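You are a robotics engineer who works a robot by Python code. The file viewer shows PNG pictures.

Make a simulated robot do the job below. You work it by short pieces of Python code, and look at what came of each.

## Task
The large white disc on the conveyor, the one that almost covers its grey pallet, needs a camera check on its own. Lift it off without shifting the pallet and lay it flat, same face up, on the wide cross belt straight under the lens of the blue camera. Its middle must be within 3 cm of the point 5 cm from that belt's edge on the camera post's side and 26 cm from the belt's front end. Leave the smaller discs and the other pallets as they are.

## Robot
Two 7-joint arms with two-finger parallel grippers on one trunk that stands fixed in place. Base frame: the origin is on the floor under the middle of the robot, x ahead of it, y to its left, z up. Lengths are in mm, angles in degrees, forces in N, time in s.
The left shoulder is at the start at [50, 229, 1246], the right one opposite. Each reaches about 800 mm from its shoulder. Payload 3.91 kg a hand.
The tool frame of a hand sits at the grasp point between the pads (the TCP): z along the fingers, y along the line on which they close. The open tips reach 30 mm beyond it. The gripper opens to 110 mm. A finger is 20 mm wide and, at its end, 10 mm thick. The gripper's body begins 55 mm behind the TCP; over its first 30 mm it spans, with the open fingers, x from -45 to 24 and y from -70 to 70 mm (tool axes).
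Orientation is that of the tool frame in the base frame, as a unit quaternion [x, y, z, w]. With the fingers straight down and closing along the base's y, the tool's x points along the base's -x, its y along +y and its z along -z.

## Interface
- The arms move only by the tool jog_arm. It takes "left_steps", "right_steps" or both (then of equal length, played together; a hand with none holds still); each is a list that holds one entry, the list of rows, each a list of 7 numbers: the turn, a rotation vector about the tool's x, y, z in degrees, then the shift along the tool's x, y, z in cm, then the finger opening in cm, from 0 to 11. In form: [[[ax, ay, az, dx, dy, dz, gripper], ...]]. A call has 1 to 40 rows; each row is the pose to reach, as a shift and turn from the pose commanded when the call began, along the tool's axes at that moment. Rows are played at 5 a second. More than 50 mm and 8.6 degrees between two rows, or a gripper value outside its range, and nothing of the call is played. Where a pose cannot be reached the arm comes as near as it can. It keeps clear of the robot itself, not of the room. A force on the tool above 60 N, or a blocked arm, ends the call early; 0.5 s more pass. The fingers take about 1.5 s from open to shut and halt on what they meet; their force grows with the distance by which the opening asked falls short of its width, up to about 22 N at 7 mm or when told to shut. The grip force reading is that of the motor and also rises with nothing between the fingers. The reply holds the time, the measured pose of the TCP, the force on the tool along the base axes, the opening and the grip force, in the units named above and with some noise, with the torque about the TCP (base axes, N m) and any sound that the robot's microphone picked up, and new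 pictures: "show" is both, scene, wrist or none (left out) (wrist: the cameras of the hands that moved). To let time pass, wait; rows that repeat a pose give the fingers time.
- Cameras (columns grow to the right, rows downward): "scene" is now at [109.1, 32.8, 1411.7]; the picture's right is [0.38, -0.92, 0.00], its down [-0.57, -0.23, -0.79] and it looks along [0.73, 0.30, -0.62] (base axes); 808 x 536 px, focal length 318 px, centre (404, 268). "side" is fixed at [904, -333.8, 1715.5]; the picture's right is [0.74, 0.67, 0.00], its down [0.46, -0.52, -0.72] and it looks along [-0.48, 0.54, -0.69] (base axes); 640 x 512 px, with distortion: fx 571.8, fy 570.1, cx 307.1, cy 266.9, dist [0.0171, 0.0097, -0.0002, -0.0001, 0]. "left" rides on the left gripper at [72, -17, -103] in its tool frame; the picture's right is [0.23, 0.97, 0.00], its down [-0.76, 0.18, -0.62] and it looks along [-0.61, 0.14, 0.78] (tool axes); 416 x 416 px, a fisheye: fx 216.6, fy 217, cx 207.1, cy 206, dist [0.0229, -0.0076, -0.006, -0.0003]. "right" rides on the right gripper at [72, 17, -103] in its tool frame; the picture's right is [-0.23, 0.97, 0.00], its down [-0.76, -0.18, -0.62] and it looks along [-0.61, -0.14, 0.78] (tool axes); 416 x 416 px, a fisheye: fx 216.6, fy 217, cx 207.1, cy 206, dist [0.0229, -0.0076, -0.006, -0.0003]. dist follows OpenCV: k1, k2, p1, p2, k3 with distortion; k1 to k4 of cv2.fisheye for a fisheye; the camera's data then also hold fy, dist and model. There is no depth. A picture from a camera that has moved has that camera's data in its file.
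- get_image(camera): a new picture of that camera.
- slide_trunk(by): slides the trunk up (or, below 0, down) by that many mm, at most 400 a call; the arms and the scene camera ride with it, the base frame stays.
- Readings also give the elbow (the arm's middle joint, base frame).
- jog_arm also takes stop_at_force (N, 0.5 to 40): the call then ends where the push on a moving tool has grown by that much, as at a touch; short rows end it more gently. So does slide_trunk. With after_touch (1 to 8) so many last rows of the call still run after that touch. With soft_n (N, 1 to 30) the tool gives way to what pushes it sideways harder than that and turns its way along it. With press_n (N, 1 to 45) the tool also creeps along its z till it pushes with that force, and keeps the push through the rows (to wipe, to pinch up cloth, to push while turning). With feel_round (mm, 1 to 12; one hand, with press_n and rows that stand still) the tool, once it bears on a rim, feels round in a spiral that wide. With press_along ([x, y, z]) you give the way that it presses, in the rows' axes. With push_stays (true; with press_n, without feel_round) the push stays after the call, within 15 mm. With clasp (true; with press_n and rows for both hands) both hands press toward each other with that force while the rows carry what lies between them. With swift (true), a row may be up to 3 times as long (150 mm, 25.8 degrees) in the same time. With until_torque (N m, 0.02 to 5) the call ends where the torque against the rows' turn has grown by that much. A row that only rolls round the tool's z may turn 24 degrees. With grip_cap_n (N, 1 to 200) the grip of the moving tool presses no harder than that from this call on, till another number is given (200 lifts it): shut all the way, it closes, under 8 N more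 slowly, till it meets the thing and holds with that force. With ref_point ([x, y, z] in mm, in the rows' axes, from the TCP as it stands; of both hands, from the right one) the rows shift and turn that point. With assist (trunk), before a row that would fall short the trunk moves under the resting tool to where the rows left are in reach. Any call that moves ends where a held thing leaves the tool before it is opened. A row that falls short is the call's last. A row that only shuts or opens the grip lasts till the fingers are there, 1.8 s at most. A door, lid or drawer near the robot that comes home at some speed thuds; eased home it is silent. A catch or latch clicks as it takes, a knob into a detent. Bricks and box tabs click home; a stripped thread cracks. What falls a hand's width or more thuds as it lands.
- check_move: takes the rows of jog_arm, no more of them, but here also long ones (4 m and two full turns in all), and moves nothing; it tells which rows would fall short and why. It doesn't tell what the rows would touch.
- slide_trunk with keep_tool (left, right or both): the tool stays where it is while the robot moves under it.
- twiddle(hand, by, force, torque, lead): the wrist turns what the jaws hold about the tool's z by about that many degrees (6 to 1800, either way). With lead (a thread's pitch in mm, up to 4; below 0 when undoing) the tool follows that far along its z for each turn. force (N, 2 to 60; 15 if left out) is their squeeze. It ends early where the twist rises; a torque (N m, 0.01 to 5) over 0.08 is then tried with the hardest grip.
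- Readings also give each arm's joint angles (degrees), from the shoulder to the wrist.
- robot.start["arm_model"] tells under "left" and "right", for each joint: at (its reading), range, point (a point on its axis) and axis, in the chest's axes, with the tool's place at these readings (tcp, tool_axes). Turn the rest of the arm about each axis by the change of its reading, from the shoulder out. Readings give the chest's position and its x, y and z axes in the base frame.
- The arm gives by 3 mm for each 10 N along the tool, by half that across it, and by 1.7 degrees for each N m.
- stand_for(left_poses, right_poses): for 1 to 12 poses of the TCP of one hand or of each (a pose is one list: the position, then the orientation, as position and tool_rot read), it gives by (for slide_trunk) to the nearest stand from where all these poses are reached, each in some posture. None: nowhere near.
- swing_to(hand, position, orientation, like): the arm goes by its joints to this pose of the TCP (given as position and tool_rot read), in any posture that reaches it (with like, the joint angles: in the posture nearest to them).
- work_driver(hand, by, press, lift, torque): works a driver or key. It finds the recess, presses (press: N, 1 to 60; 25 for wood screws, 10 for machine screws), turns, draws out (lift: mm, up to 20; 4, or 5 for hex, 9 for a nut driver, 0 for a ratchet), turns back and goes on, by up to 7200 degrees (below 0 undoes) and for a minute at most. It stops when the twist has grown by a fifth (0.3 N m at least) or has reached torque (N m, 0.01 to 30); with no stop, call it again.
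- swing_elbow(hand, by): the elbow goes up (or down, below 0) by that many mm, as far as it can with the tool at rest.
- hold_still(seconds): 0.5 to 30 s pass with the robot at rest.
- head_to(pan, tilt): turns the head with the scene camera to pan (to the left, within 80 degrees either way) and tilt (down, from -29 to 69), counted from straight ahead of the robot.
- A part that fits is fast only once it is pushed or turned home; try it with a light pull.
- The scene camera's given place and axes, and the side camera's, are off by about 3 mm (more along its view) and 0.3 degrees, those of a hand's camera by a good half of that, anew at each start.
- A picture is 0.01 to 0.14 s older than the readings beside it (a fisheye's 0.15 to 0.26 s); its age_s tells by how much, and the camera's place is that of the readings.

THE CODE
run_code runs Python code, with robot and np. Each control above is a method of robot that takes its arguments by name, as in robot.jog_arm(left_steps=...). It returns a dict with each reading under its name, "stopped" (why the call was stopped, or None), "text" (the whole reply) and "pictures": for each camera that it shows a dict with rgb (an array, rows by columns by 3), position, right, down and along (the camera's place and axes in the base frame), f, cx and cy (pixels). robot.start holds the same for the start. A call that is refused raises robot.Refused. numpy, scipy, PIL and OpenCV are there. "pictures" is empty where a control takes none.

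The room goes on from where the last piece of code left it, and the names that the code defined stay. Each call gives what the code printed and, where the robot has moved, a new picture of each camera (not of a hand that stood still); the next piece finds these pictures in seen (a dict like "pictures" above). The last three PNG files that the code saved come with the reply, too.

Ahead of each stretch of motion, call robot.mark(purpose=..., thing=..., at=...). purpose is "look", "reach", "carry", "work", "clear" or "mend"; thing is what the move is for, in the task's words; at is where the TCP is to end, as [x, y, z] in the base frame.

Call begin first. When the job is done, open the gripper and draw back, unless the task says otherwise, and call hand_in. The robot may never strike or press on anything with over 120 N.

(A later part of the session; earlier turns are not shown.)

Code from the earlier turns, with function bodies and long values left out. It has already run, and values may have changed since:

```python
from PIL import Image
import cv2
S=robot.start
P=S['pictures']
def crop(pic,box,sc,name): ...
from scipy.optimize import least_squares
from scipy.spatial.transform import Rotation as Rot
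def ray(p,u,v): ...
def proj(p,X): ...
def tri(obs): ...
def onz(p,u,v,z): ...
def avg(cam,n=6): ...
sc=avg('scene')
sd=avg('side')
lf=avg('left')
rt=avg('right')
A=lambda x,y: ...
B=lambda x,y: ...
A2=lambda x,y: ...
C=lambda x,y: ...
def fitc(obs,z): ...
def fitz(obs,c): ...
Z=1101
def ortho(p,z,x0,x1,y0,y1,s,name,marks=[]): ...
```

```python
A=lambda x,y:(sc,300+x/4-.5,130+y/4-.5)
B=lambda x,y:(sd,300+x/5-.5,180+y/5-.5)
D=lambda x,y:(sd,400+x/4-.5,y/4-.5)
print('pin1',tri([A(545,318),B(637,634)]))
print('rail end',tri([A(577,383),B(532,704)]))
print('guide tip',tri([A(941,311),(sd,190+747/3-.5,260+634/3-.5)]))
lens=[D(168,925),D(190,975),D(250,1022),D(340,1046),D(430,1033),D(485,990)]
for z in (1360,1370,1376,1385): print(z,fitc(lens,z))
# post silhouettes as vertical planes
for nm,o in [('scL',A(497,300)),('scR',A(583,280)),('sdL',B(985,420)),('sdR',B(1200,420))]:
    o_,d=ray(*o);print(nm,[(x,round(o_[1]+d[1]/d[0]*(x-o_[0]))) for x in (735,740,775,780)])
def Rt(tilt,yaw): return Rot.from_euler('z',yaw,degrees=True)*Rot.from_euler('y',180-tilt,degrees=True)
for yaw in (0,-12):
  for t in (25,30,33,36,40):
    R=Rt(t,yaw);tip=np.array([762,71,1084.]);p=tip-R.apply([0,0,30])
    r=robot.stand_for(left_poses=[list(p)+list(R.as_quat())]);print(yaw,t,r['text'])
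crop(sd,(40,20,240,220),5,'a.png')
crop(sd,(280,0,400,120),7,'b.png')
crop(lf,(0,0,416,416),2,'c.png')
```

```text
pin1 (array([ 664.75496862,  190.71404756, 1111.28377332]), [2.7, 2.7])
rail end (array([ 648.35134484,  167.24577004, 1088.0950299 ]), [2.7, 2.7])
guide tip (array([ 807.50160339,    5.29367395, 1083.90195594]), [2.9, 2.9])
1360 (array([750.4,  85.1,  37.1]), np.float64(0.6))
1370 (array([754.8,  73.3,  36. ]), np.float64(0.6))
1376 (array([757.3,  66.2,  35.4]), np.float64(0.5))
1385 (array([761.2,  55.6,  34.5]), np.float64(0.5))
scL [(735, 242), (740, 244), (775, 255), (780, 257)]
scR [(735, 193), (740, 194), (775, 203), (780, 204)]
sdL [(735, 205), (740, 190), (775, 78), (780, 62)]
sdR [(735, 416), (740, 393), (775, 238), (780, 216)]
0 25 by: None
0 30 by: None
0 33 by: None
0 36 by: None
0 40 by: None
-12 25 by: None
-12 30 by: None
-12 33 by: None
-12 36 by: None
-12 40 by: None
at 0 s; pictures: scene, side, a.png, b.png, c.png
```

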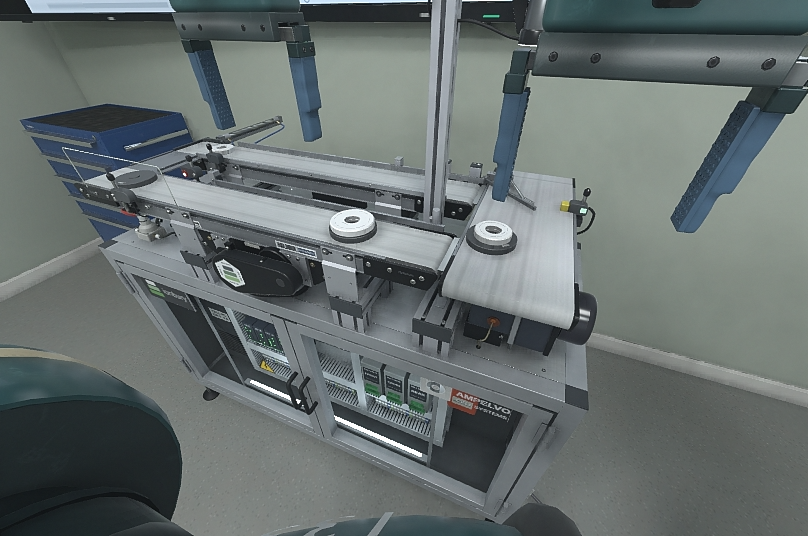

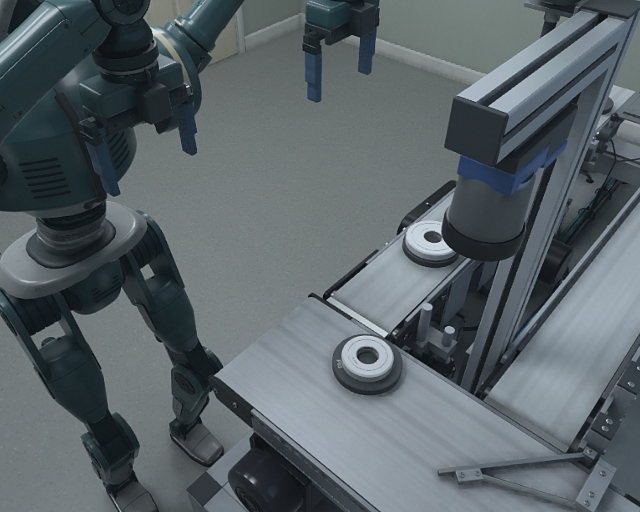

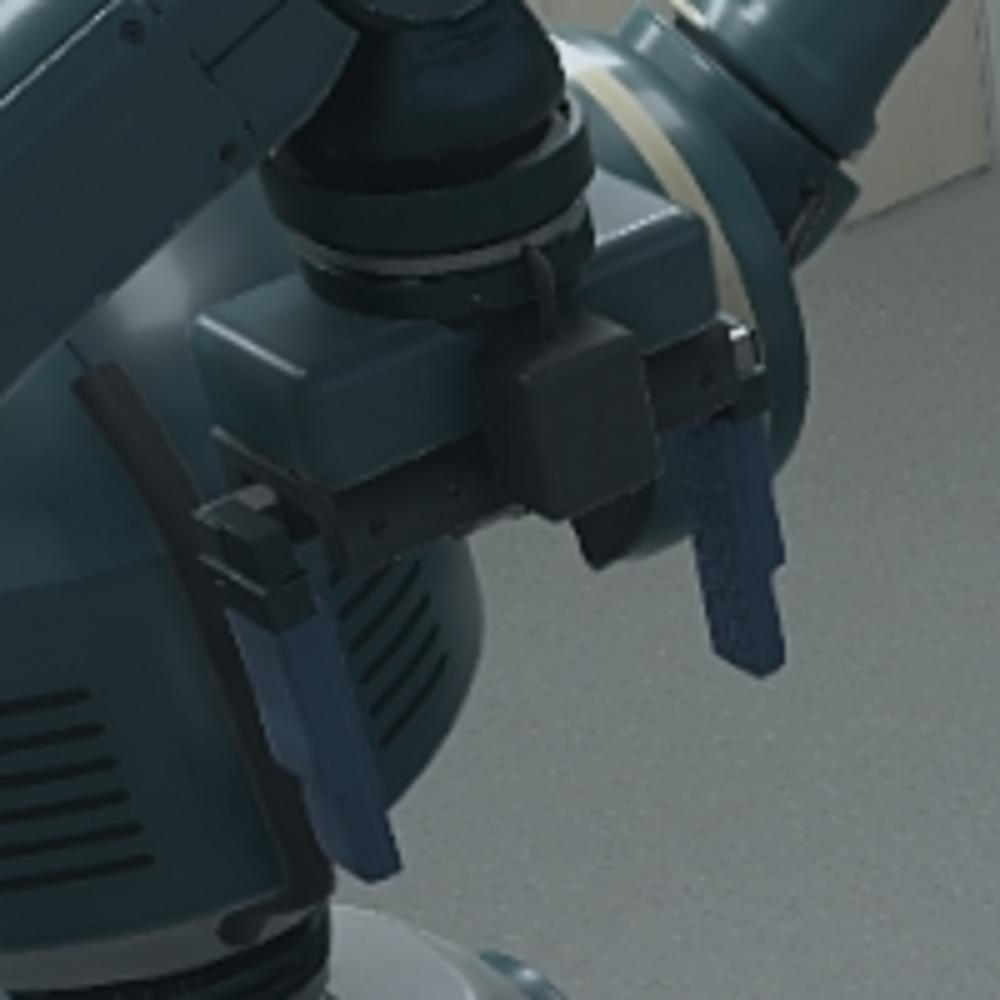

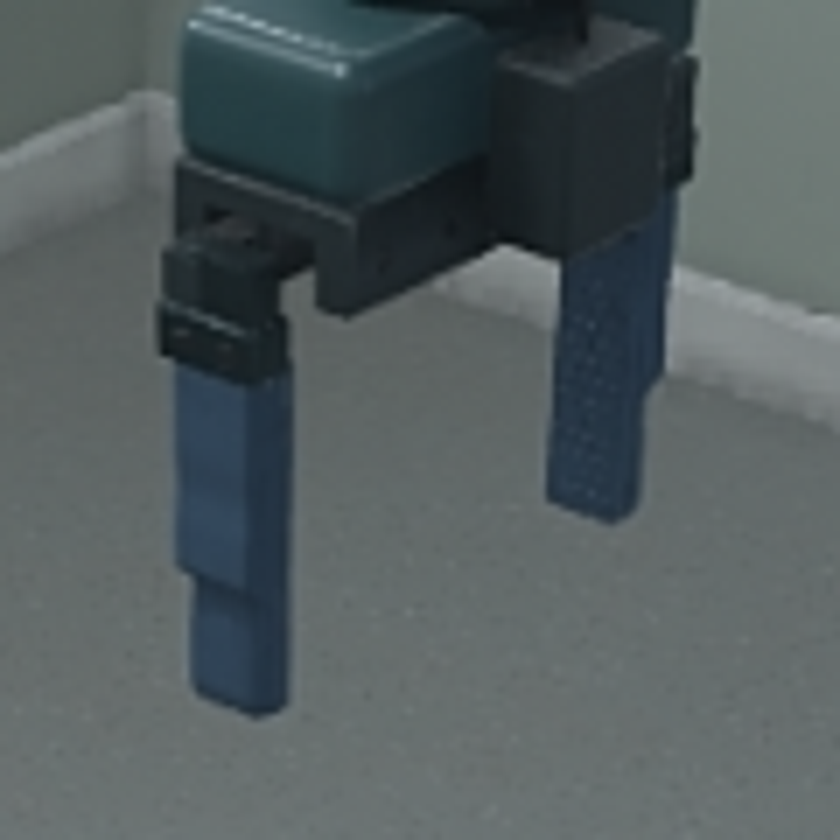

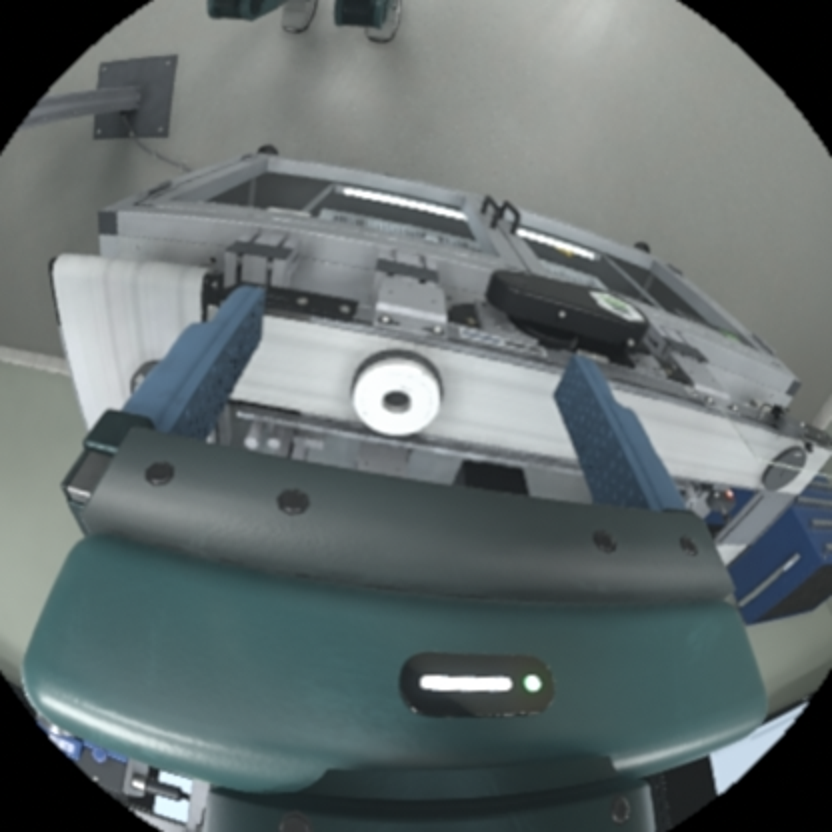

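```python
def rows_from(p0,R0,poses):
    out=[]
    for p,R,g in poses:
        out.append([*(R0.inv()*R).as_rotvec(degrees=True),*(R0.inv().apply(np.array(p,float)-p0)/10),g])
    return [[[float(v) for v in r] for r in out]]
p0=np.array(S['left_position']);R0=Rot.from_quat(S['left_tool_rot'])
print(Rt(40,0).as_matrix().round(2))
for yaw in (0,-12):
  for t in (35,40,43,46,50,55,60):
    R=Rt(t,yaw);tip=np.array([760,71,1084.]);p=tip-R.apply([0,0,30])
    r=robot.stand_for(left_poses=[list(p)+list(R.as_quat())])
    pg=np.array([580,335,1096.])-R.apply([0,0,30])
    c=robot.check_move(left_steps=rows_from(p0,R0,[(pg+[0,0,60],R,11),(pg,R,11),(pg+[0,0,60],R,11),(p+[-100,0,70],R,11),(p+[0,0,60],R,11),(p,R,11)]))
    print(yaw,t,p.round(),r['text'],'|',c['text'])
```

```text
[[-0.77  0.    0.64]
 [ 0.    1.    0.  ]
 [-0.64  0.   -0.77]]
0 35 [ 743.   71. 1109.] by: None | left hand would fall short: row 4, 5, 6 (row 4: joint 1, 2 at its end (1 is at the shoulder); short by 97.0 mm and 0.0 degrees; another posture of the arm reaches the last pose; with assist the robot looks for a place from which the rows are in reach)
0 40 [ 741.   71. 1107.] by: None | left hand would fall short: row 4, 5, 6 (row 4: joint 1, 2 at its end (1 is at the shoulder); short by 88.0 mm and 0.0 degrees; another posture of the arm reaches the last pose; with assist the robot looks for a place from which the rows are in reach)
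0 43 [ 740.   71. 1106.] by: None | left hand would fall short: row 4, 5, 6 (row 4: joint 1, 2 at its end (1 is at the shoulder); short by 83.0 mm and 0.0 degrees; another posture of the arm reaches the last pose; with assist the robot looks for a place from which the rows are in reach)
0 46 [ 738.   71. 1105.] by: 0.0 | left hand would fall short: row 4, 5, 6 (row 4: joint 1, 2 at its end (1 is at the shoulder); short by 80.0 mm and 0.0 degrees; another posture of the arm reaches the last pose; with assist the robot looks for a place from which the rows are in reach)
0 50 [ 737.   71. 1103.] by: 0.0 | left hand would fall short: row 4, 5, 6 (row 4: joint 1, 2 at its end (1 is at the shoulder); short by 75.0 mm and 0.0 degrees; another posture of the arm reaches the last pose; with assist the robot looks for a place from which the rows are in reach)
0 55 [ 735.   71. 1101.] by: 0.0 | left hand would fall short: row 4, 5, 6 (row 4: joint 1, 2 at its end (1 is at the shoulder); short by 71.0 mm and 0.0 degrees; another posture of the arm reaches the last pose; with assist the robot looks for a place from which the rows are in reach)
0 60 [ 734.   71. 1099.] by: 0.0 | left hand would fall short: row 4, 5, 6 (row 4: joint 1, 2 at its end (1 is at the shoulder); short by 70.0 mm and 0.0 degrees; another posture of the arm reaches the last pose; with assist the robot looks for a place from which the rows are in reach)
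-12 35 [ 743.   75. 1109.] by: None | left hand would fall short: row 4, 5, 6 (row 4: joint 1, 2 at its end (1 is at the shoulder); short by 79.0 mm and 0.0 degrees; another posture of the arm reaches the last pose; with assist the robot looks for a place from which the rows are in reach)
-12 40 [ 741.   75. 1107.] by: None | left hand would fall short: row 4, 5, 6 (row 4: joint 1, 2 at its end (1 is at the shoulder); short by 65.0 mm and 0.0 degrees; another posture of the arm reaches the last pose; with assist the robot looks for a place from which the rows are in reach)
-12 43 [ 740.   75. 1106.] by: 0.0 | left hand would fall short: row 4, 5, 6 (row 4: joint 1, 2 at its end (1 is at the shoulder); short by 60.0 mm and 0.0 degrees; another posture of the arm reaches the last pose; with assist the robot looks for a place from which the rows are in reach)
-12 46 [ 739.   75. 1105.] by: 0.0 | left hand would fall short: row 4, 5, 6 (row 4: joint 1, 2 at its end (1 is at the shoulder); short by 54.0 mm and 0.0 degrees; another posture of the arm reaches the last pose; with assist the robot looks for a place from which the rows are in reach)
-12 50 [ 738.   76. 1103.] by: 0.0 | left hand would fall short: row 4, 5, 6 (row 4: joint 1, 2 at its end (1 is at the shoulder); short by 47.0 mm and 0.0 degrees; another posture of the arm reaches the last pose; with assist the robot looks for a place from which the rows are in reach)
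-12 55 [ 736.   76. 1101.] by: 0.0 | left hand would fall short: row 4, 5, 6 (row 4: joint 1, 2 at its end (1 is at the shoulder); short by 44.0 mm and 0.0 degrees; another posture of the arm reaches the last pose; with assist the robot looks for a place from which the rows are in reach)
-12 60 [ 735.   76. 1099.] by: 0.0 | left hand would fall short: row 4, 5, 6 (row 4: joint 1, 2 at its end (1 is at the shoulder); short by 37.0 mm and 0.0 degrees; another posture of the arm reaches the last pose; with assist the robot looks for a place from which the rows are in reach)
at 0 s; pictures: scene, side
```

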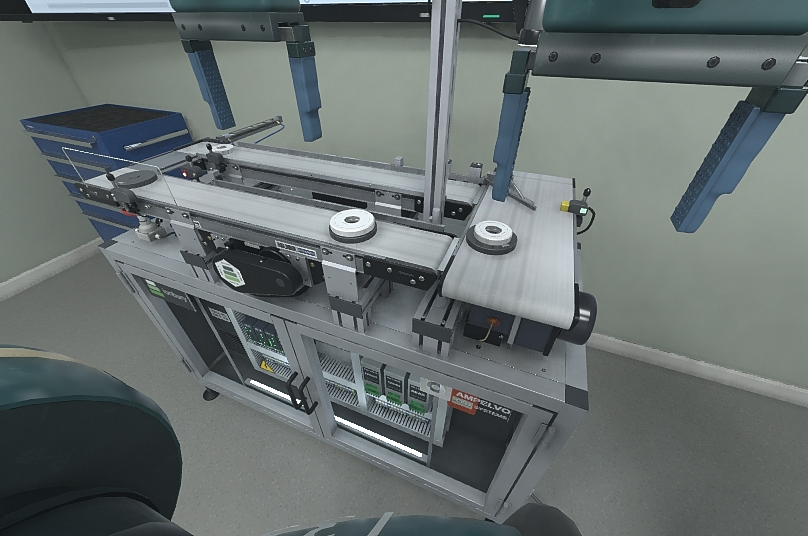

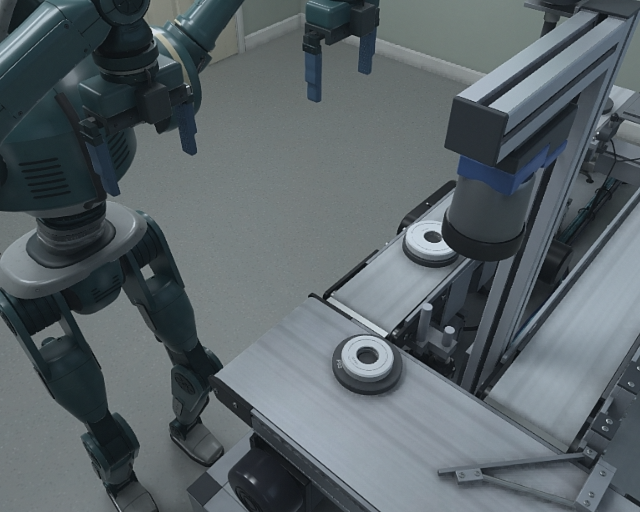

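```python
M=S['arm_model']['left'];q0=np.array(M['at']);lo,hi=np.array(M['range']).T;ch=np.array(S['chest position'])
pts0=np.array(M['point']);ax0=np.array(M['axis']);ax0/=np.linalg.norm(ax0,axis=1)[:,None]
def fk(q):
    Rm=np.eye(3);t=np.zeros(3);js=[]
    for i in range(7):
        js.append(Rm@pts0[i]+t+ch)
        Ri=Rot.from_rotvec(ax0[i]*np.radians(q[i]-q0[i])).as_matrix()
        t=t+Rm@(pts0[i]-Ri@pts0[i]);Rm=Rm@Ri
    return Rm@np.array(M['tcp'])+t+ch,Rot.from_matrix(Rm@np.array(M['tool_axes']).T),np.array(js)
def ik(p,R,qs,w=0.02):
    def f(q):
        a,b,_=fk(q);return np.r_[a-p,3*(b.inv()*R).as_rotvec(degrees=True),w*(q-qs)]
    r=least_squares(f,np.clip(qs,lo+3,hi-3),bounds=(lo+2,hi-2));return r.x,np.linalg.norm(r.fun[:6])
np.set_printoptions(suppress=True,precision=1,linewidth=170)
rng=np.random.default_rng(0)
Rg=Rt(38,0);ppre=np.array([520,335,1215.])
res=[]
for i in range(70):
    q,e=ik(ppre,Rg,rng.uniform(lo,hi))
    if e<1 and q[1]<85:
        path=[fk(q0+(q-q0)*s) for s in np.linspace(0,1,21)]
        T=np.array([a[0] for a in path]);L=np.linalg.norm(np.diff(T,axis=0),axis=1).sum()
        res.append((L,q,T.min(0),T.max(0),path[-1][2][3]))
res.sort(key=lambda a:a[0])
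for r in res: print(round(r[0]),*r[1:])
for t,yaw in [(30,-12),(33,-12),(35,-12),(38,-12),(40,-12),(38,0),(40,0)]:
    R=Rt(t,yaw);p=np.array([760,71,1084.])-R.apply([0,0,30])
    q,e=ik(p,R,np.array([80,0,0,20,90,-50,0.]));print(t,yaw,q,round(e,1),np.linalg.norm(fk(q)[2][5]-fk(q)[2][1]))
```

```text
491 [ 76.2  64.8 -50.3 109.   68.5 -87.9  37.2] [ 364.3  309.7 1189.3] [ 520.   501.9 1342.2] [ 195.   501.2 1225.1]
492 [  59.1   53.3  -24.7  109.    57.8 -101.2   30.5] [ 365.8  309.7 1184.7] [ 520.   501.3 1341.5] [ 224.5  470.7 1164.5]
502 [  55.6   47.5  -17.4  109.    52.5 -106.5   26.7] [ 364.6  309.7 1180.9] [ 520.   504.5 1341.5] [ 237.7  451.6 1142.4]
510 [  54.2   44.   -13.7  109.    49.2 -109.4   24.2] [ 363.8  309.7 1178.5] [ 520.   507.  1341.5] [ 245.3  439.1 1130.9]
511 [ 96.1  68.9 -75.2 109.   74.4 -79.4  40.1] [ 358.3  309.7 1186.2] [ 520.   507.4 1343.3] [ 178.8  509.4 1266.4]
518 [102.6  69.3 -83.1 109.   75.9 -77.   40.7] [ 356.3  309.7 1183.9] [ 520.   509.5 1343.7] [ 174.7  510.2 1277.9]
521 [  52.9   39.2   -9.2  109.    44.5 -113.    20.5] [ 362.6  309.7 1175.3] [ 520.   511.1 1341.5] [ 255.4  420.8 1117.3]
521 [  52.9   39.2   -9.2  109.    44.4 -113.    20.5] [ 362.6  309.7 1175.2] [ 520.   511.1 1341.5] [ 255.4  420.8 1117.3]
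521 [  52.9   39.2   -9.2  109.    44.4 -113.    20.5] [ 362.6  309.7 1175.3] [ 520.   511.1 1341.5] [ 255.4  420.8 1117.3]
521 [  52.9   39.2   -9.2  109.    44.5 -113.    20.5] [ 362.6  309.7 1175.3] [ 520.   511.1 1341.5] [ 255.4  420.8 1117.3]
526 [111.2  69.4 -93.4 109.   77.8 -74.   41.4] [ 354.   309.7 1180.6] [ 520.   511.4 1344.1] [ 169.8  510.4 1292.6]
532 [ 117.8   69.1 -101.3  109.    79.4  -71.6   41.9] [ 352.6  309.7 1177.9] [ 520.   512.1 1344.3] [ 166.1  509.8 1304.2]
535 [ 121.6   68.8 -105.9  109.    80.3  -70.2   42.2] [ 351.9  309.7 1176.3] [ 520.   512.  1344.5] [ 164.   509.2 1311.2]
560 [ 149.1   60.8 -141.4  109.    89.5  -55.8   43.6] [ 353.5  309.7 1161.5] [ 520.   504.5 1344.3] [ 146.9  491.8 1378.5]
759 [  65.8   59.7  -35.9  109.  -116.5   94.6 -145.8] [ 394.3  305.2 1215. ] [ 520.   534.6 1510.2] [ 209.1  488.9 1194.1]
760 [  77.    65.1  -51.4  109.  -111.2   87.5 -142.7] [ 394.3  305.2 1215. ] [ 520.   550.3 1501. ] [ 194.1  501.8 1227.2]
765 [  57.8   51.5  -22.3  109.  -123.8  102.9 -150.6] [ 394.3  306.6 1215. ] [ 520.   525.5 1517.8] [ 228.5  465.2 1157.4]
768 [  55.5   47.3  -17.2  109.  -127.7  106.7 -153.5] [ 394.3  308.3 1215. ] [ 520.   524.1 1520.9] [ 238.1  450.9 1141.7]
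770 [  90.1   68.1  -67.9  109.  -107.1   81.7 -140.6] [ 394.3  304.2 1215. ] [ 520.   569.8 1489.3] [ 182.9  508.1 1255.3]
787 [ 103.7   69.4  -84.4  109.  -103.8   76.6 -139.2] [ 394.3  300.4 1215. ] [ 520.   590.2 1474.6] [ 174.   510.3 1279.7]
826 [ 121.8   68.8 -106.2  109.   -99.7   70.1 -137.8] [ 394.3  289.1 1215. ] [ 520.   616.2 1448. ] [ 163.8  509.2 1311.5]
872 [ 135.5   66.4 -123.1  109.   -96.    64.3 -136.9] [ 394.3  273.7 1214.8] [ 532.1  634.  1419.8] [ 156.   504.5 1339.5]
957 [ 151.5   59.2 -145.   109.   -89.1   53.8 -136.4] [ 394.3  241.3 1213. ] [ 558.3  649.4 1372.8] [ 145.1  487.6 1387.9]
1900 [147.3 -21.  138.8 109.  -96.9 -45.7 -77.2] [ -11.5  309.7 1042.2] [ 520.   826.5 1607.9] [ 222.   128.4 1486.8]
2029 [ 151.5  -15.9  145.   109.  -102.7  -39.1  -75.5] [ -62.6  309.7 1011.9] [ 520.   824.6 1627. ] [ 208.5  153.4 1504.5]
2029 [ 151.5  -15.9  145.   108.9 -102.8  -39.1  -75.4] [ -62.5  309.7 1011.8] [ 520.   824.7 1627. ] [ 208.5  153.4 1504.5]
2133 [147.3 -21.  138.8 109.   83.1  45.8 102.8] [-166.1  309.7 1038.6] [ 520.   754.4 1672.4] [ 222.   128.4 1486.8]
2133 [147.3 -21.  138.8 109.   83.1  45.7 102.8] [-166.1  309.7 1038.6] [ 520.   754.4 1672.4] [ 222.   128.4 1486.8]
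2190 [151.1 -16.4 144.4 109.   77.9  39.7 104.3] [-192.7  309.7 1019.7] [ 520.   744.6 1675.5] [ 209.8  150.9 1503. ]
2196 [151.5 -15.9 145.  108.9  77.2  39.1 104.6] [-195.3  309.7 1017.6] [ 520.   743.6 1675.8] [ 208.5  153.4 1504.5]
30 -12 [ 89.8  -9.8 -45.7   7.5  44.  -64.1   3.6] 4.3 611.3059313917843
33 -12 [ 84.9  -5.2 -46.5  20.7  41.8 -66.6   8.7] 0.0 607.2662612209796
35 -12 [ 81.7  -2.3 -46.5  28.8  40.  -67.4  11.8] 0.0 600.7700547627787
38 -12 [ 78.2   0.4 -46.   36.9  37.3 -67.2  14.8] 0.0 591.3612017375654
40 -12 [ 76.1   1.8 -45.4  41.   35.5 -66.7  16.2] 0.0 585.3326299222758
38 0 [ 79.7  -2.8 -48.8  33.8  30.7 -68.9  29.5] 0.0 595.236423871165
40 0 [ 77.6  -1.5 -48.2  38.3  28.3 -68.9  31.1] 0.0 589.4185789427737
at 0 s; pictures: none, as the robot has not moved
```

```python
robot.mark(purpose='reach',thing='large white disc',at=[520,335,1215])
r=robot.swing_to(hand='left',position=[520,335,1215],orientation=[float(v) for v in Rg.as_quat()],like=[76.2,64.8,-50.3,109.,68.5,-87.9,37.2])
print(r['text'])
pc=ppre.copy();Rc=Rg
for yaw in (0,-10):
  for t in (32,35,38,42):
    R=Rt(t,yaw);R1=Rt(t,0);tip=np.array([761,71,1084.]);p=tip-R.apply([0,0,30])
    pg=np.array([583,335,1096.])-R1.apply([0,0,30])
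    c=robot.check_move(left_steps=rows_from(pc,Rc,[(pg,R1,11),(pg+[0,0,60],R1,9),(p+[-100,30,70],R,9),(p+[0,0,50],R,9),(p,R,9)]))
    print(yaw,t,p.round(),c['text'])
lf1=avg('left');crop(lf1,(0,0,416,416),3,'a.png')
```

```text
time: 3.9
left_position: [521.7, 333.8, 1215.1]
left_tool_rot: [0.001, 0.945, -0.001, 0.326]
left_contact_force: [0.0, -0.1, 1.1]
left_moment: [0.0, 0.05, 0.0]
left_finger_gap: 110.1
left_grasp_force: 0.1
left_joint angles: [81.6, 65.9, -56.7, 108.7, 70.4, -85.8, 38.1]
left_elbow: [190.7, 505.9, 1238.3]
right_position: [350.8, -13.1, 1329.9]
right_tool_rot: [0.0, 1.0, 0.0, 0.0]
right_contact_force: [-0.7, 0.6, 0.0]
right_moment: [0.0, -0.02, 0.0]
right_finger_gap: 110.2
right_grasp_force: 0.0
right_joint angles: [116.8, 13.1, -69.8, 89.1, -61.7, 114.2, -93.0]
right_elbow: [317.8, -281.7, 1388.4]
trunk travel left (down, up): [-466.0, 37.0]
chest position: [0.7, 0.6, 1244.4]
chest axes: [[1.0, 0.0, 0.0], [0.0, 1.0, 0.0], [0.0, 0.0, 1.0]]
head pan, tilt: [22.4, 38.0]
0 32 [ 745.   71. 1109.] left hand would fall short: row 4, 5 (row 4: joint 4 at its end (1 is at the shoulder); short by 8.0 mm and 0.0 degrees; no clear posture reaches the last pose from here; it does with the tool turned by [0.0, -30.0, 0.0] degrees about the base axes; with assist the robot looks for a place from which the rows are in reach)
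0 35 [ 744.   71. 1109.] every row is in reach
0 38 [ 743.   71. 1108.] every row is in reach
0 42 [ 741.   71. 1106.] every row is in reach
-10 32 [ 745.   74. 1109.] left hand would fall short: row 4 (row 4: the arm is stretched; short by 5.0 mm and 0.0 degrees; another posture of the arm reaches the last pose; with assist the robot looks for a place from which the rows are in reach)
-10 35 [ 744.   74. 1109.] every row is in reach
-10 38 [ 743.   74. 1108.] every row is in reach
-10 42 [ 741.   74. 1106.] every row is in reach
at 4 s; pictures: scene, left, side, a.png
```

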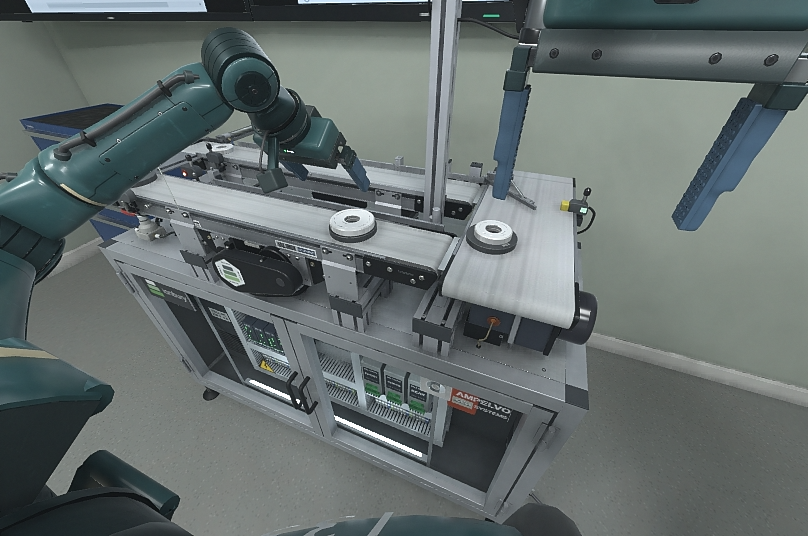

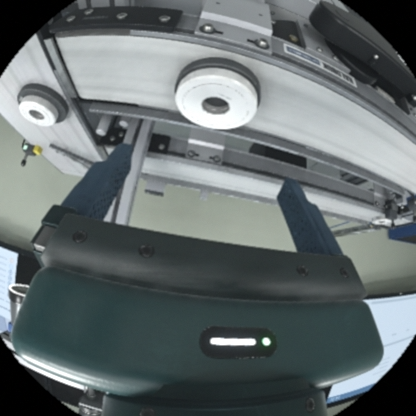

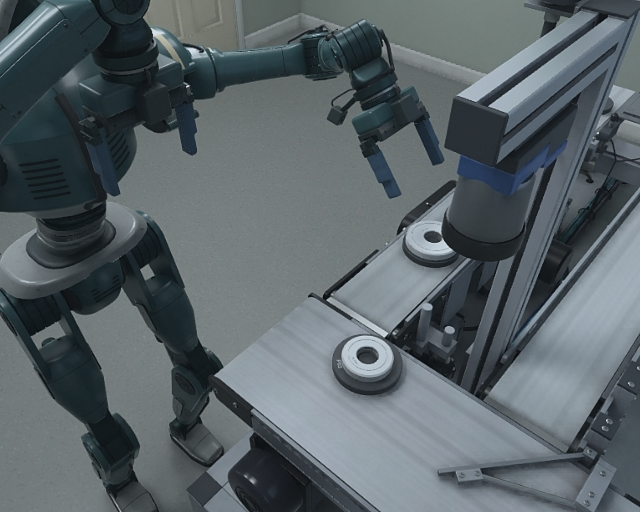

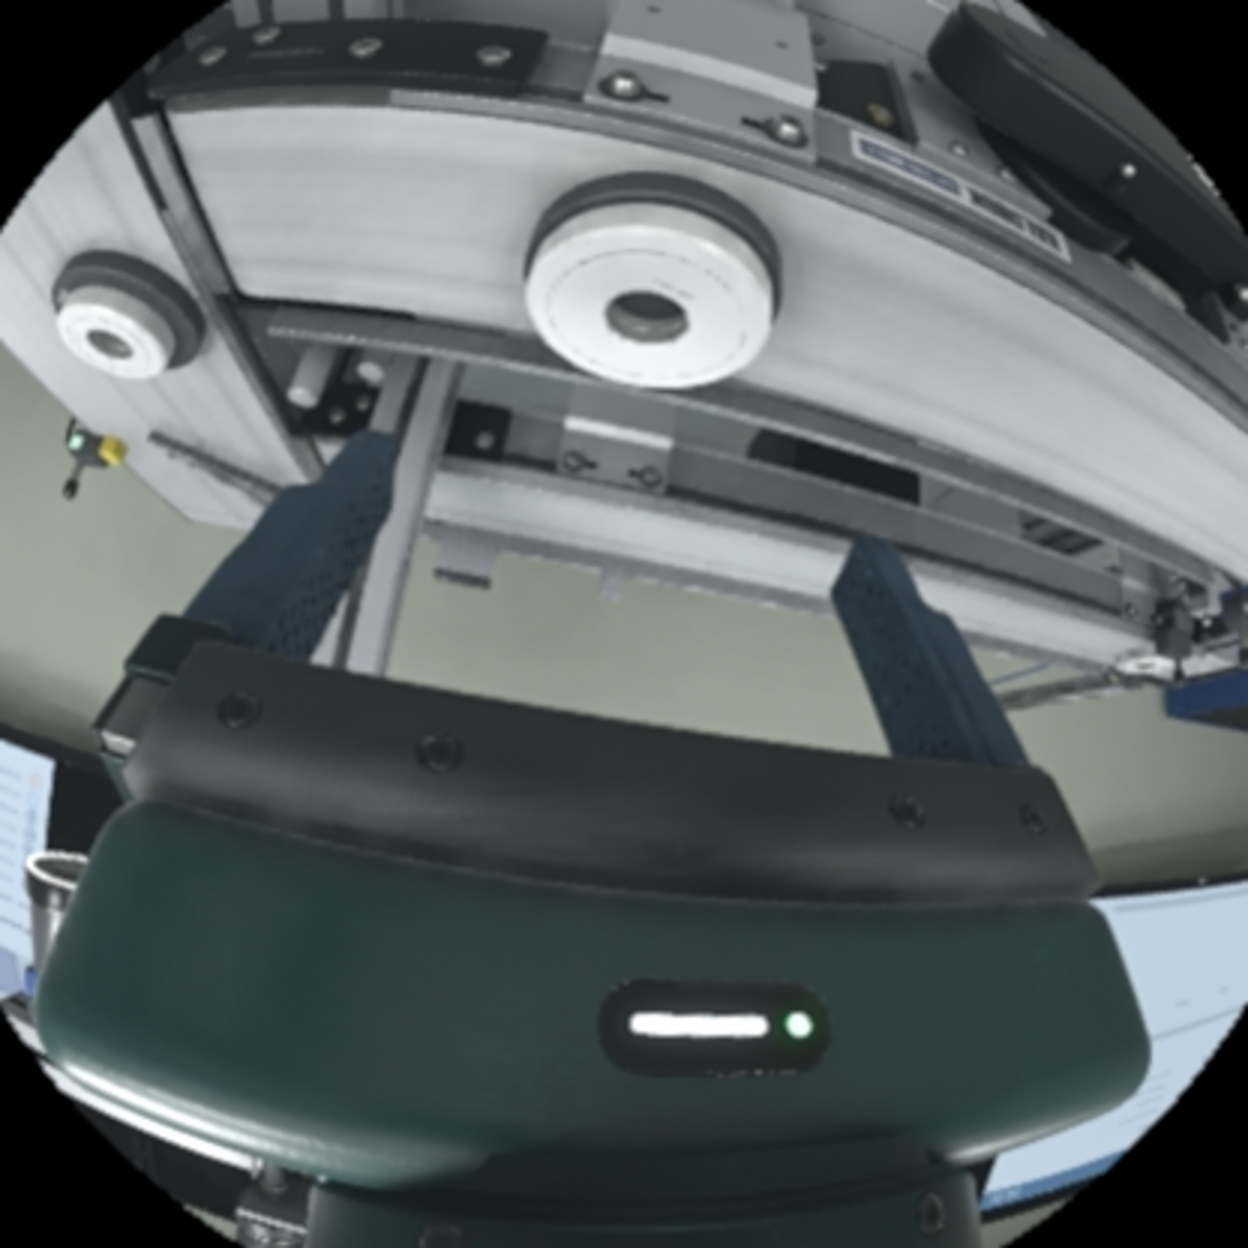

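```python
sc1=avg('scene');sd1=avg('side')
pm=np.array(r['left_position']);Rm=Rot.from_quat(r['left_tool_rot'])
def overlay(pic,box,s,name,curves):
    im=Image.fromarray(pic['rgb']).crop(box);im=np.array(im.resize((im.width*s,im.height*s),Image.BICUBIC))
    for X,col in curves:
        uv=(proj(pic,X)+.5-box[:2])*s
        cv2.polylines(im,[uv.round().astype(np.int32)],False,col,1,cv2.LINE_AA)
    Image.fromarray(im).save(name)
def circ(c,z,rad):
    a=np.linspace(0,2*np.pi,90);return np.stack([c[0]+rad*np.cos(a),c[1]+rad*np.sin(a),np.full(90,z)],1)
def fingers(p,R,g):
    out=[]
    for s in (-1,1):
        for y,col in ((g/2,(255,0,0)),(g/2+10,(255,255,0))):
            out.append((p+R.apply([[10,s*y,0],[10,s*y,30],[-10,s*y,30],[-10,s*y,0]]),col))
    return out
cam=pm+Rm.apply([72,-17,-103])
cv=fingers(pm,Rm,110)+[(np.array([cam,cam+[0,0,-20]]),(0,255,0))]
overlay(sc1,(240,100,390,250),8,'a.png',cv)
overlay(sd1,(310,70,460,220),8,'b.png',cv)
overlay(lf1,(165,48,270,138),11,'c.png',[])
```

```text
at 4 s; pictures: a.png, b.png, c.png
```

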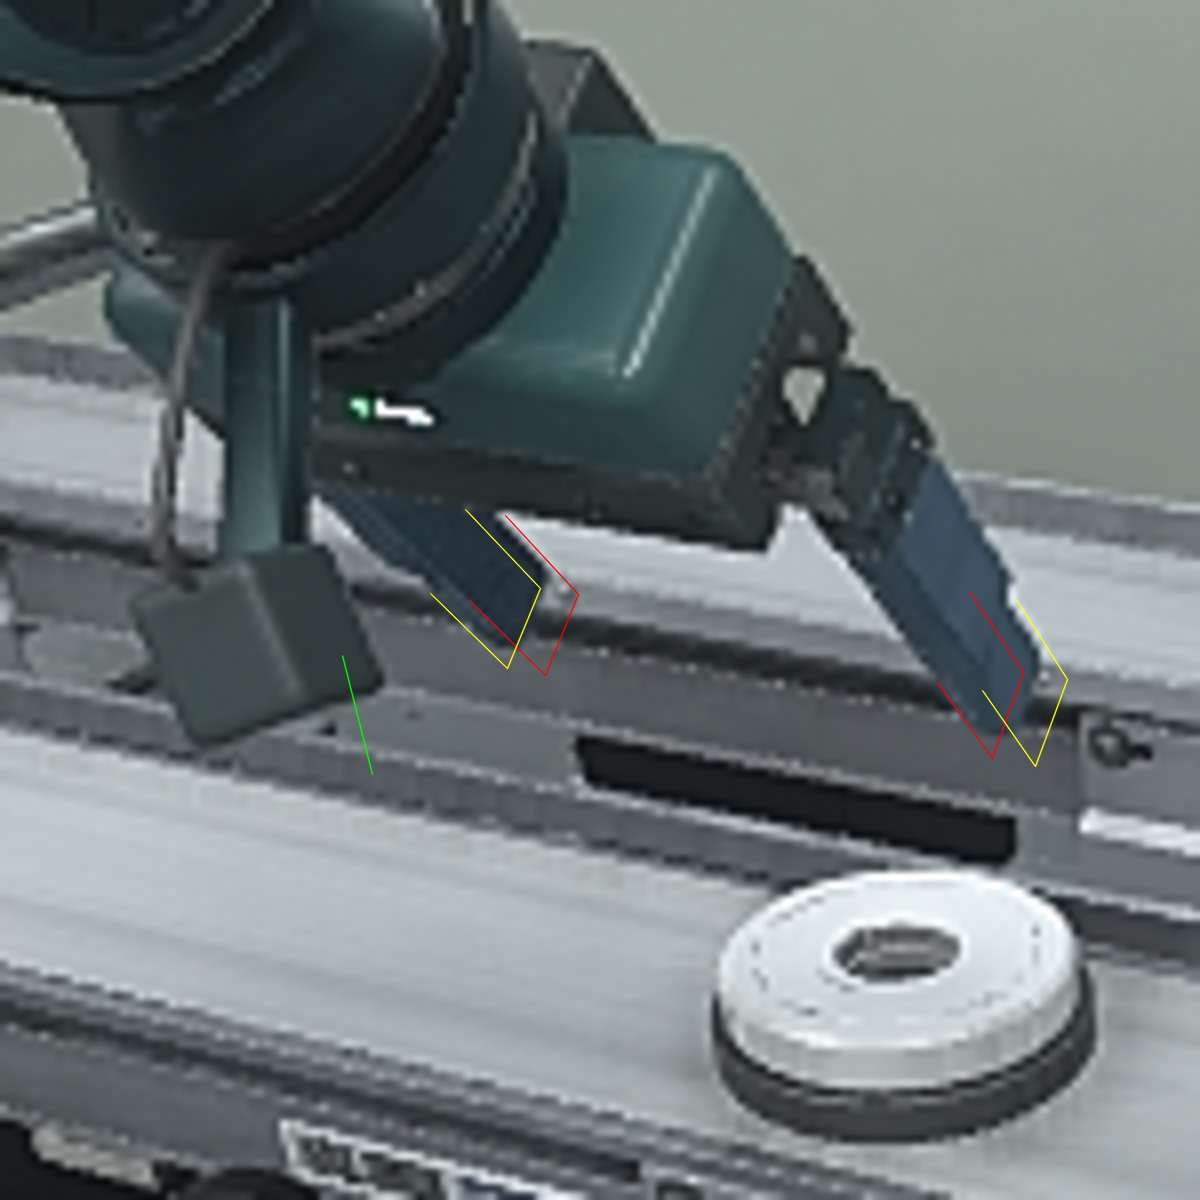

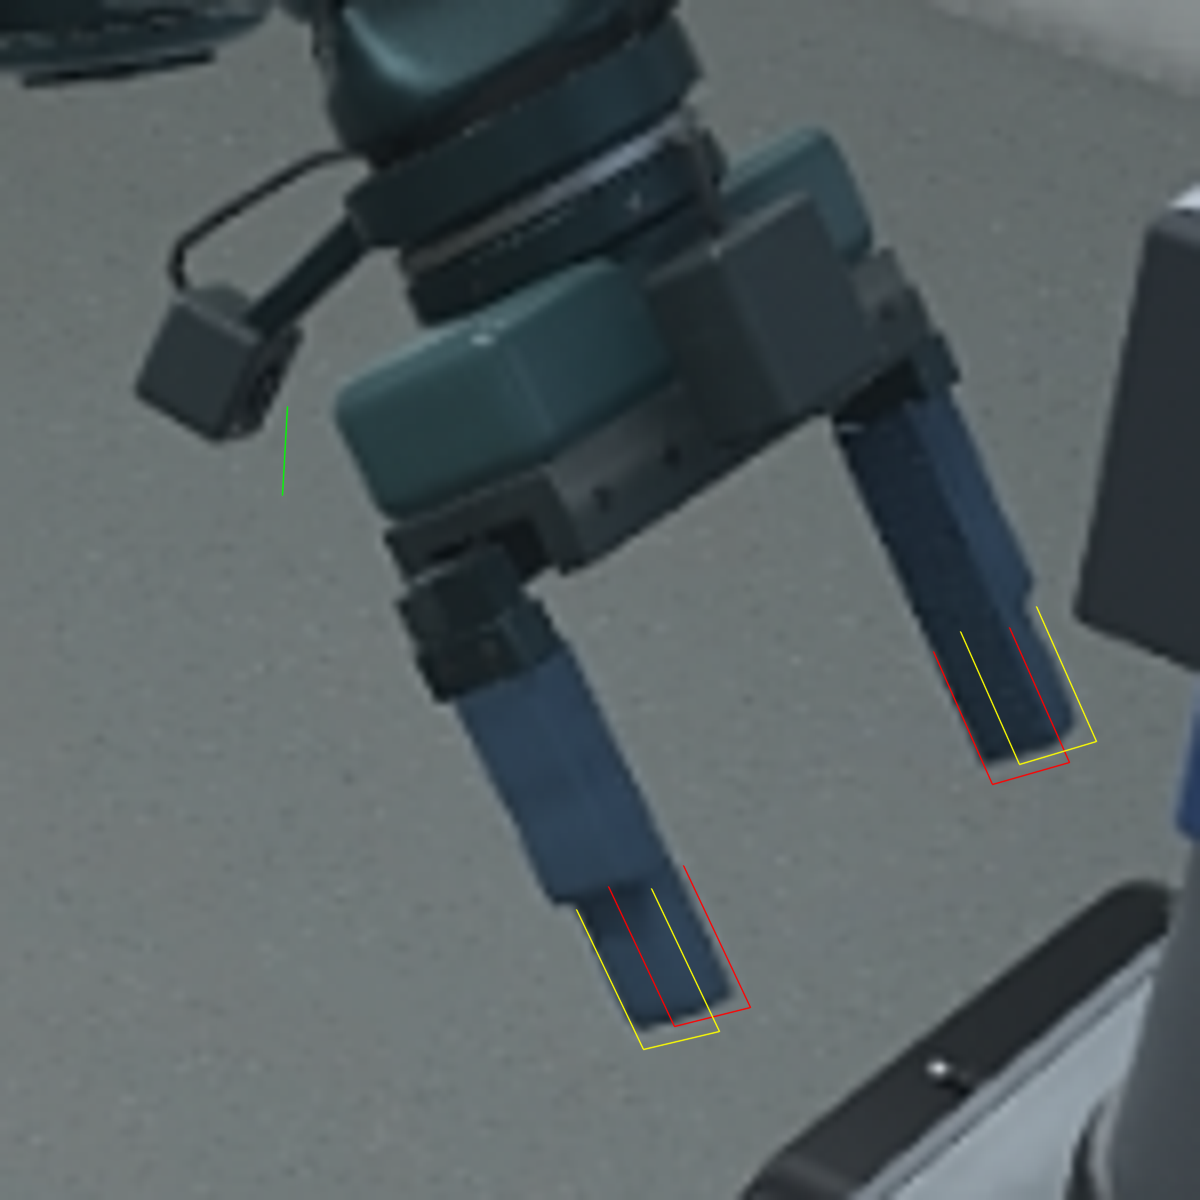

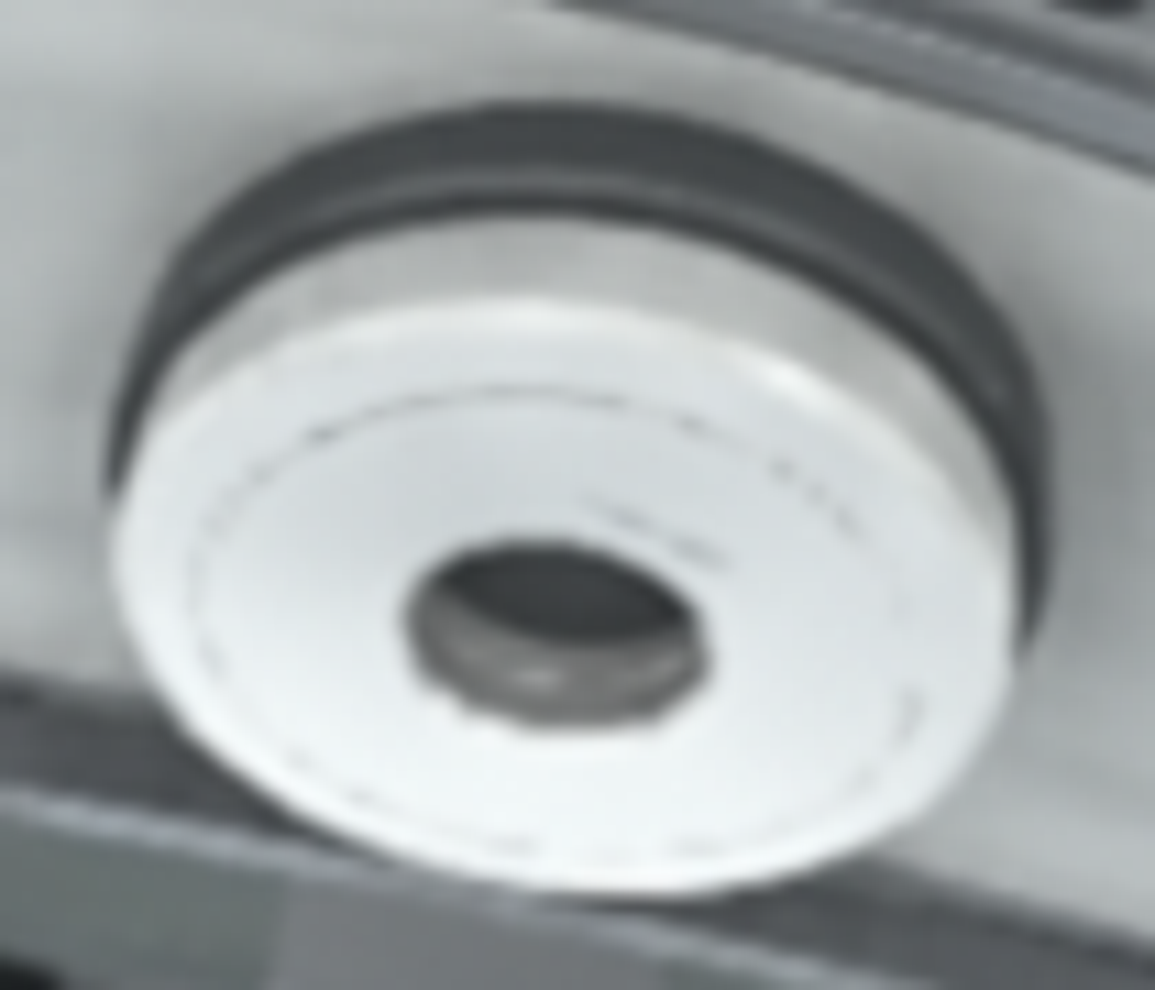

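```python
L1=lambda x,y:(lf1,165+x/11-.5,48+y/11-.5)
B=lambda x,y:(sd,395+x/15-.5,210+y/15-.5)
A=lambda x,y:(sc,322+x/18-.5,200+y/18-.5)
h1=L1(558,636)
print(tri([h1,C(479,495)]),tri([h1,B(570,403)]),tri([h1,A(543,351)]))
hole=[L1(*p) for p in [(403,620),(440,565),(530,537),(620,555),(695,610),(712,660),(660,718),(570,733),(480,715),(425,675)]]
ring=[L1(*p) for p in [(322,433),(420,401),(520,389),(610,400),(692,423),(782,467),(850,522),(912,705),(515,848),(365,798),(215,665),(258,477)]]
top=[L1(*p) for p in [(112,570),(175,712),(300,818),(450,875),(620,897),(770,885),(880,840),(980,740)]]
bot=[L1(*p) for p in [(150,415),(220,320),(350,245),(520,213),(700,238),(850,310),(960,415),(1005,510)]]
pb=[L1(*p) for p in [(160,290),(240,195),(380,122),(550,98),(720,125),(880,205),(1000,325),(1050,440)]]
pt=[L1(*p) for p in [(220,265),(350,205),(520,178),(700,200),(850,265),(995,390)]]
for z in (1097,1099,1101,1103):
    c=fitc(ring,z)[0][:2]
    print(z,'hole',fitc(hole,z),'ring',fitc(ring,z),'top',fitc(top,z-1.5),'\n   bot',fitz(bot,c),'pt',fitz(pt,c),'pb',fitz(pb,c))
overlay(lf1,(70,125,160,215),10,'a.png',cv[:-1])
overlay(lf1,(255,165,345,255),10,'b.png',cv[:-1])
cv0=fingers(p0,R0,110)+fingers(np.array(S['right_position']),Rot.from_quat(S['right_tool_rot']),110)
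overlay(sd,(80,30,400,210),4,'c.png',cv0)
```

```text
(array([ 578. ,  335.7, 1099.5]), [1.3, 1.3]) (array([ 580.1,  337. , 1097.6]), [0.3, 0.3]) (array([ 575.2,  336. , 1104.4]), [1.9, 1.9])
1097 hole (array([581.9, 337.2,  14.9]), np.float64(0.4)) ring (array([583.2, 337.5,  35.1]), np.float64(0.4)) top (array([584.5, 337.4,  43.8]), np.float64(0.5)) 
   bot (array([1082.9,   43.8]), np.float64(0.4)) pt (array([1082.3,   47.7]), np.float64(0.2)) pb (array([1070. ,   47.3]), np.float64(0.6))
1099 hole (array([579.6, 337. ,  14.7]), np.float64(0.4)) ring (array([580.8, 337.3,  34.6]), np.float64(0.4)) top (array([582.1, 337.1,  43.3]), np.float64(0.5)) 
   bot (array([1085.1,   43.3]), np.float64(0.5)) pt (array([1084.6,   47.1]), np.float64(0.2)) pb (array([1072.4,   46.7]), np.float64(0.6))
1101 hole (array([577.2, 336.7,  14.5]), np.float64(0.4)) ring (array([578.4, 337. ,  34.2]), np.float64(0.4)) top (array([579.8, 336.9,  42.7]), np.float64(0.5)) 
   bot (array([1087.3,   42.7]), np.float64(0.4)) pt (array([1086.8,   46.5]), np.float64(0.2)) pb (array([1074.8,   46.1]), np.float64(0.6))
1103 hole (array([574.9, 336.5,  14.3]), np.float64(0.4)) ring (array([576.1, 336.8,  33.7]), np.float64(0.4)) top (array([577.4, 336.7,  42.1]), np.float64(0.5)) 
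   bot (array([1089.5,   42.1]), np.float64(0.5)) pt (array([1088.9,   45.9]), np.float64(0.2)) pb (array([1077.1,   45.5]), np.float64(0.6))
at 4 s; pictures: a.png, b.png, c.png
```

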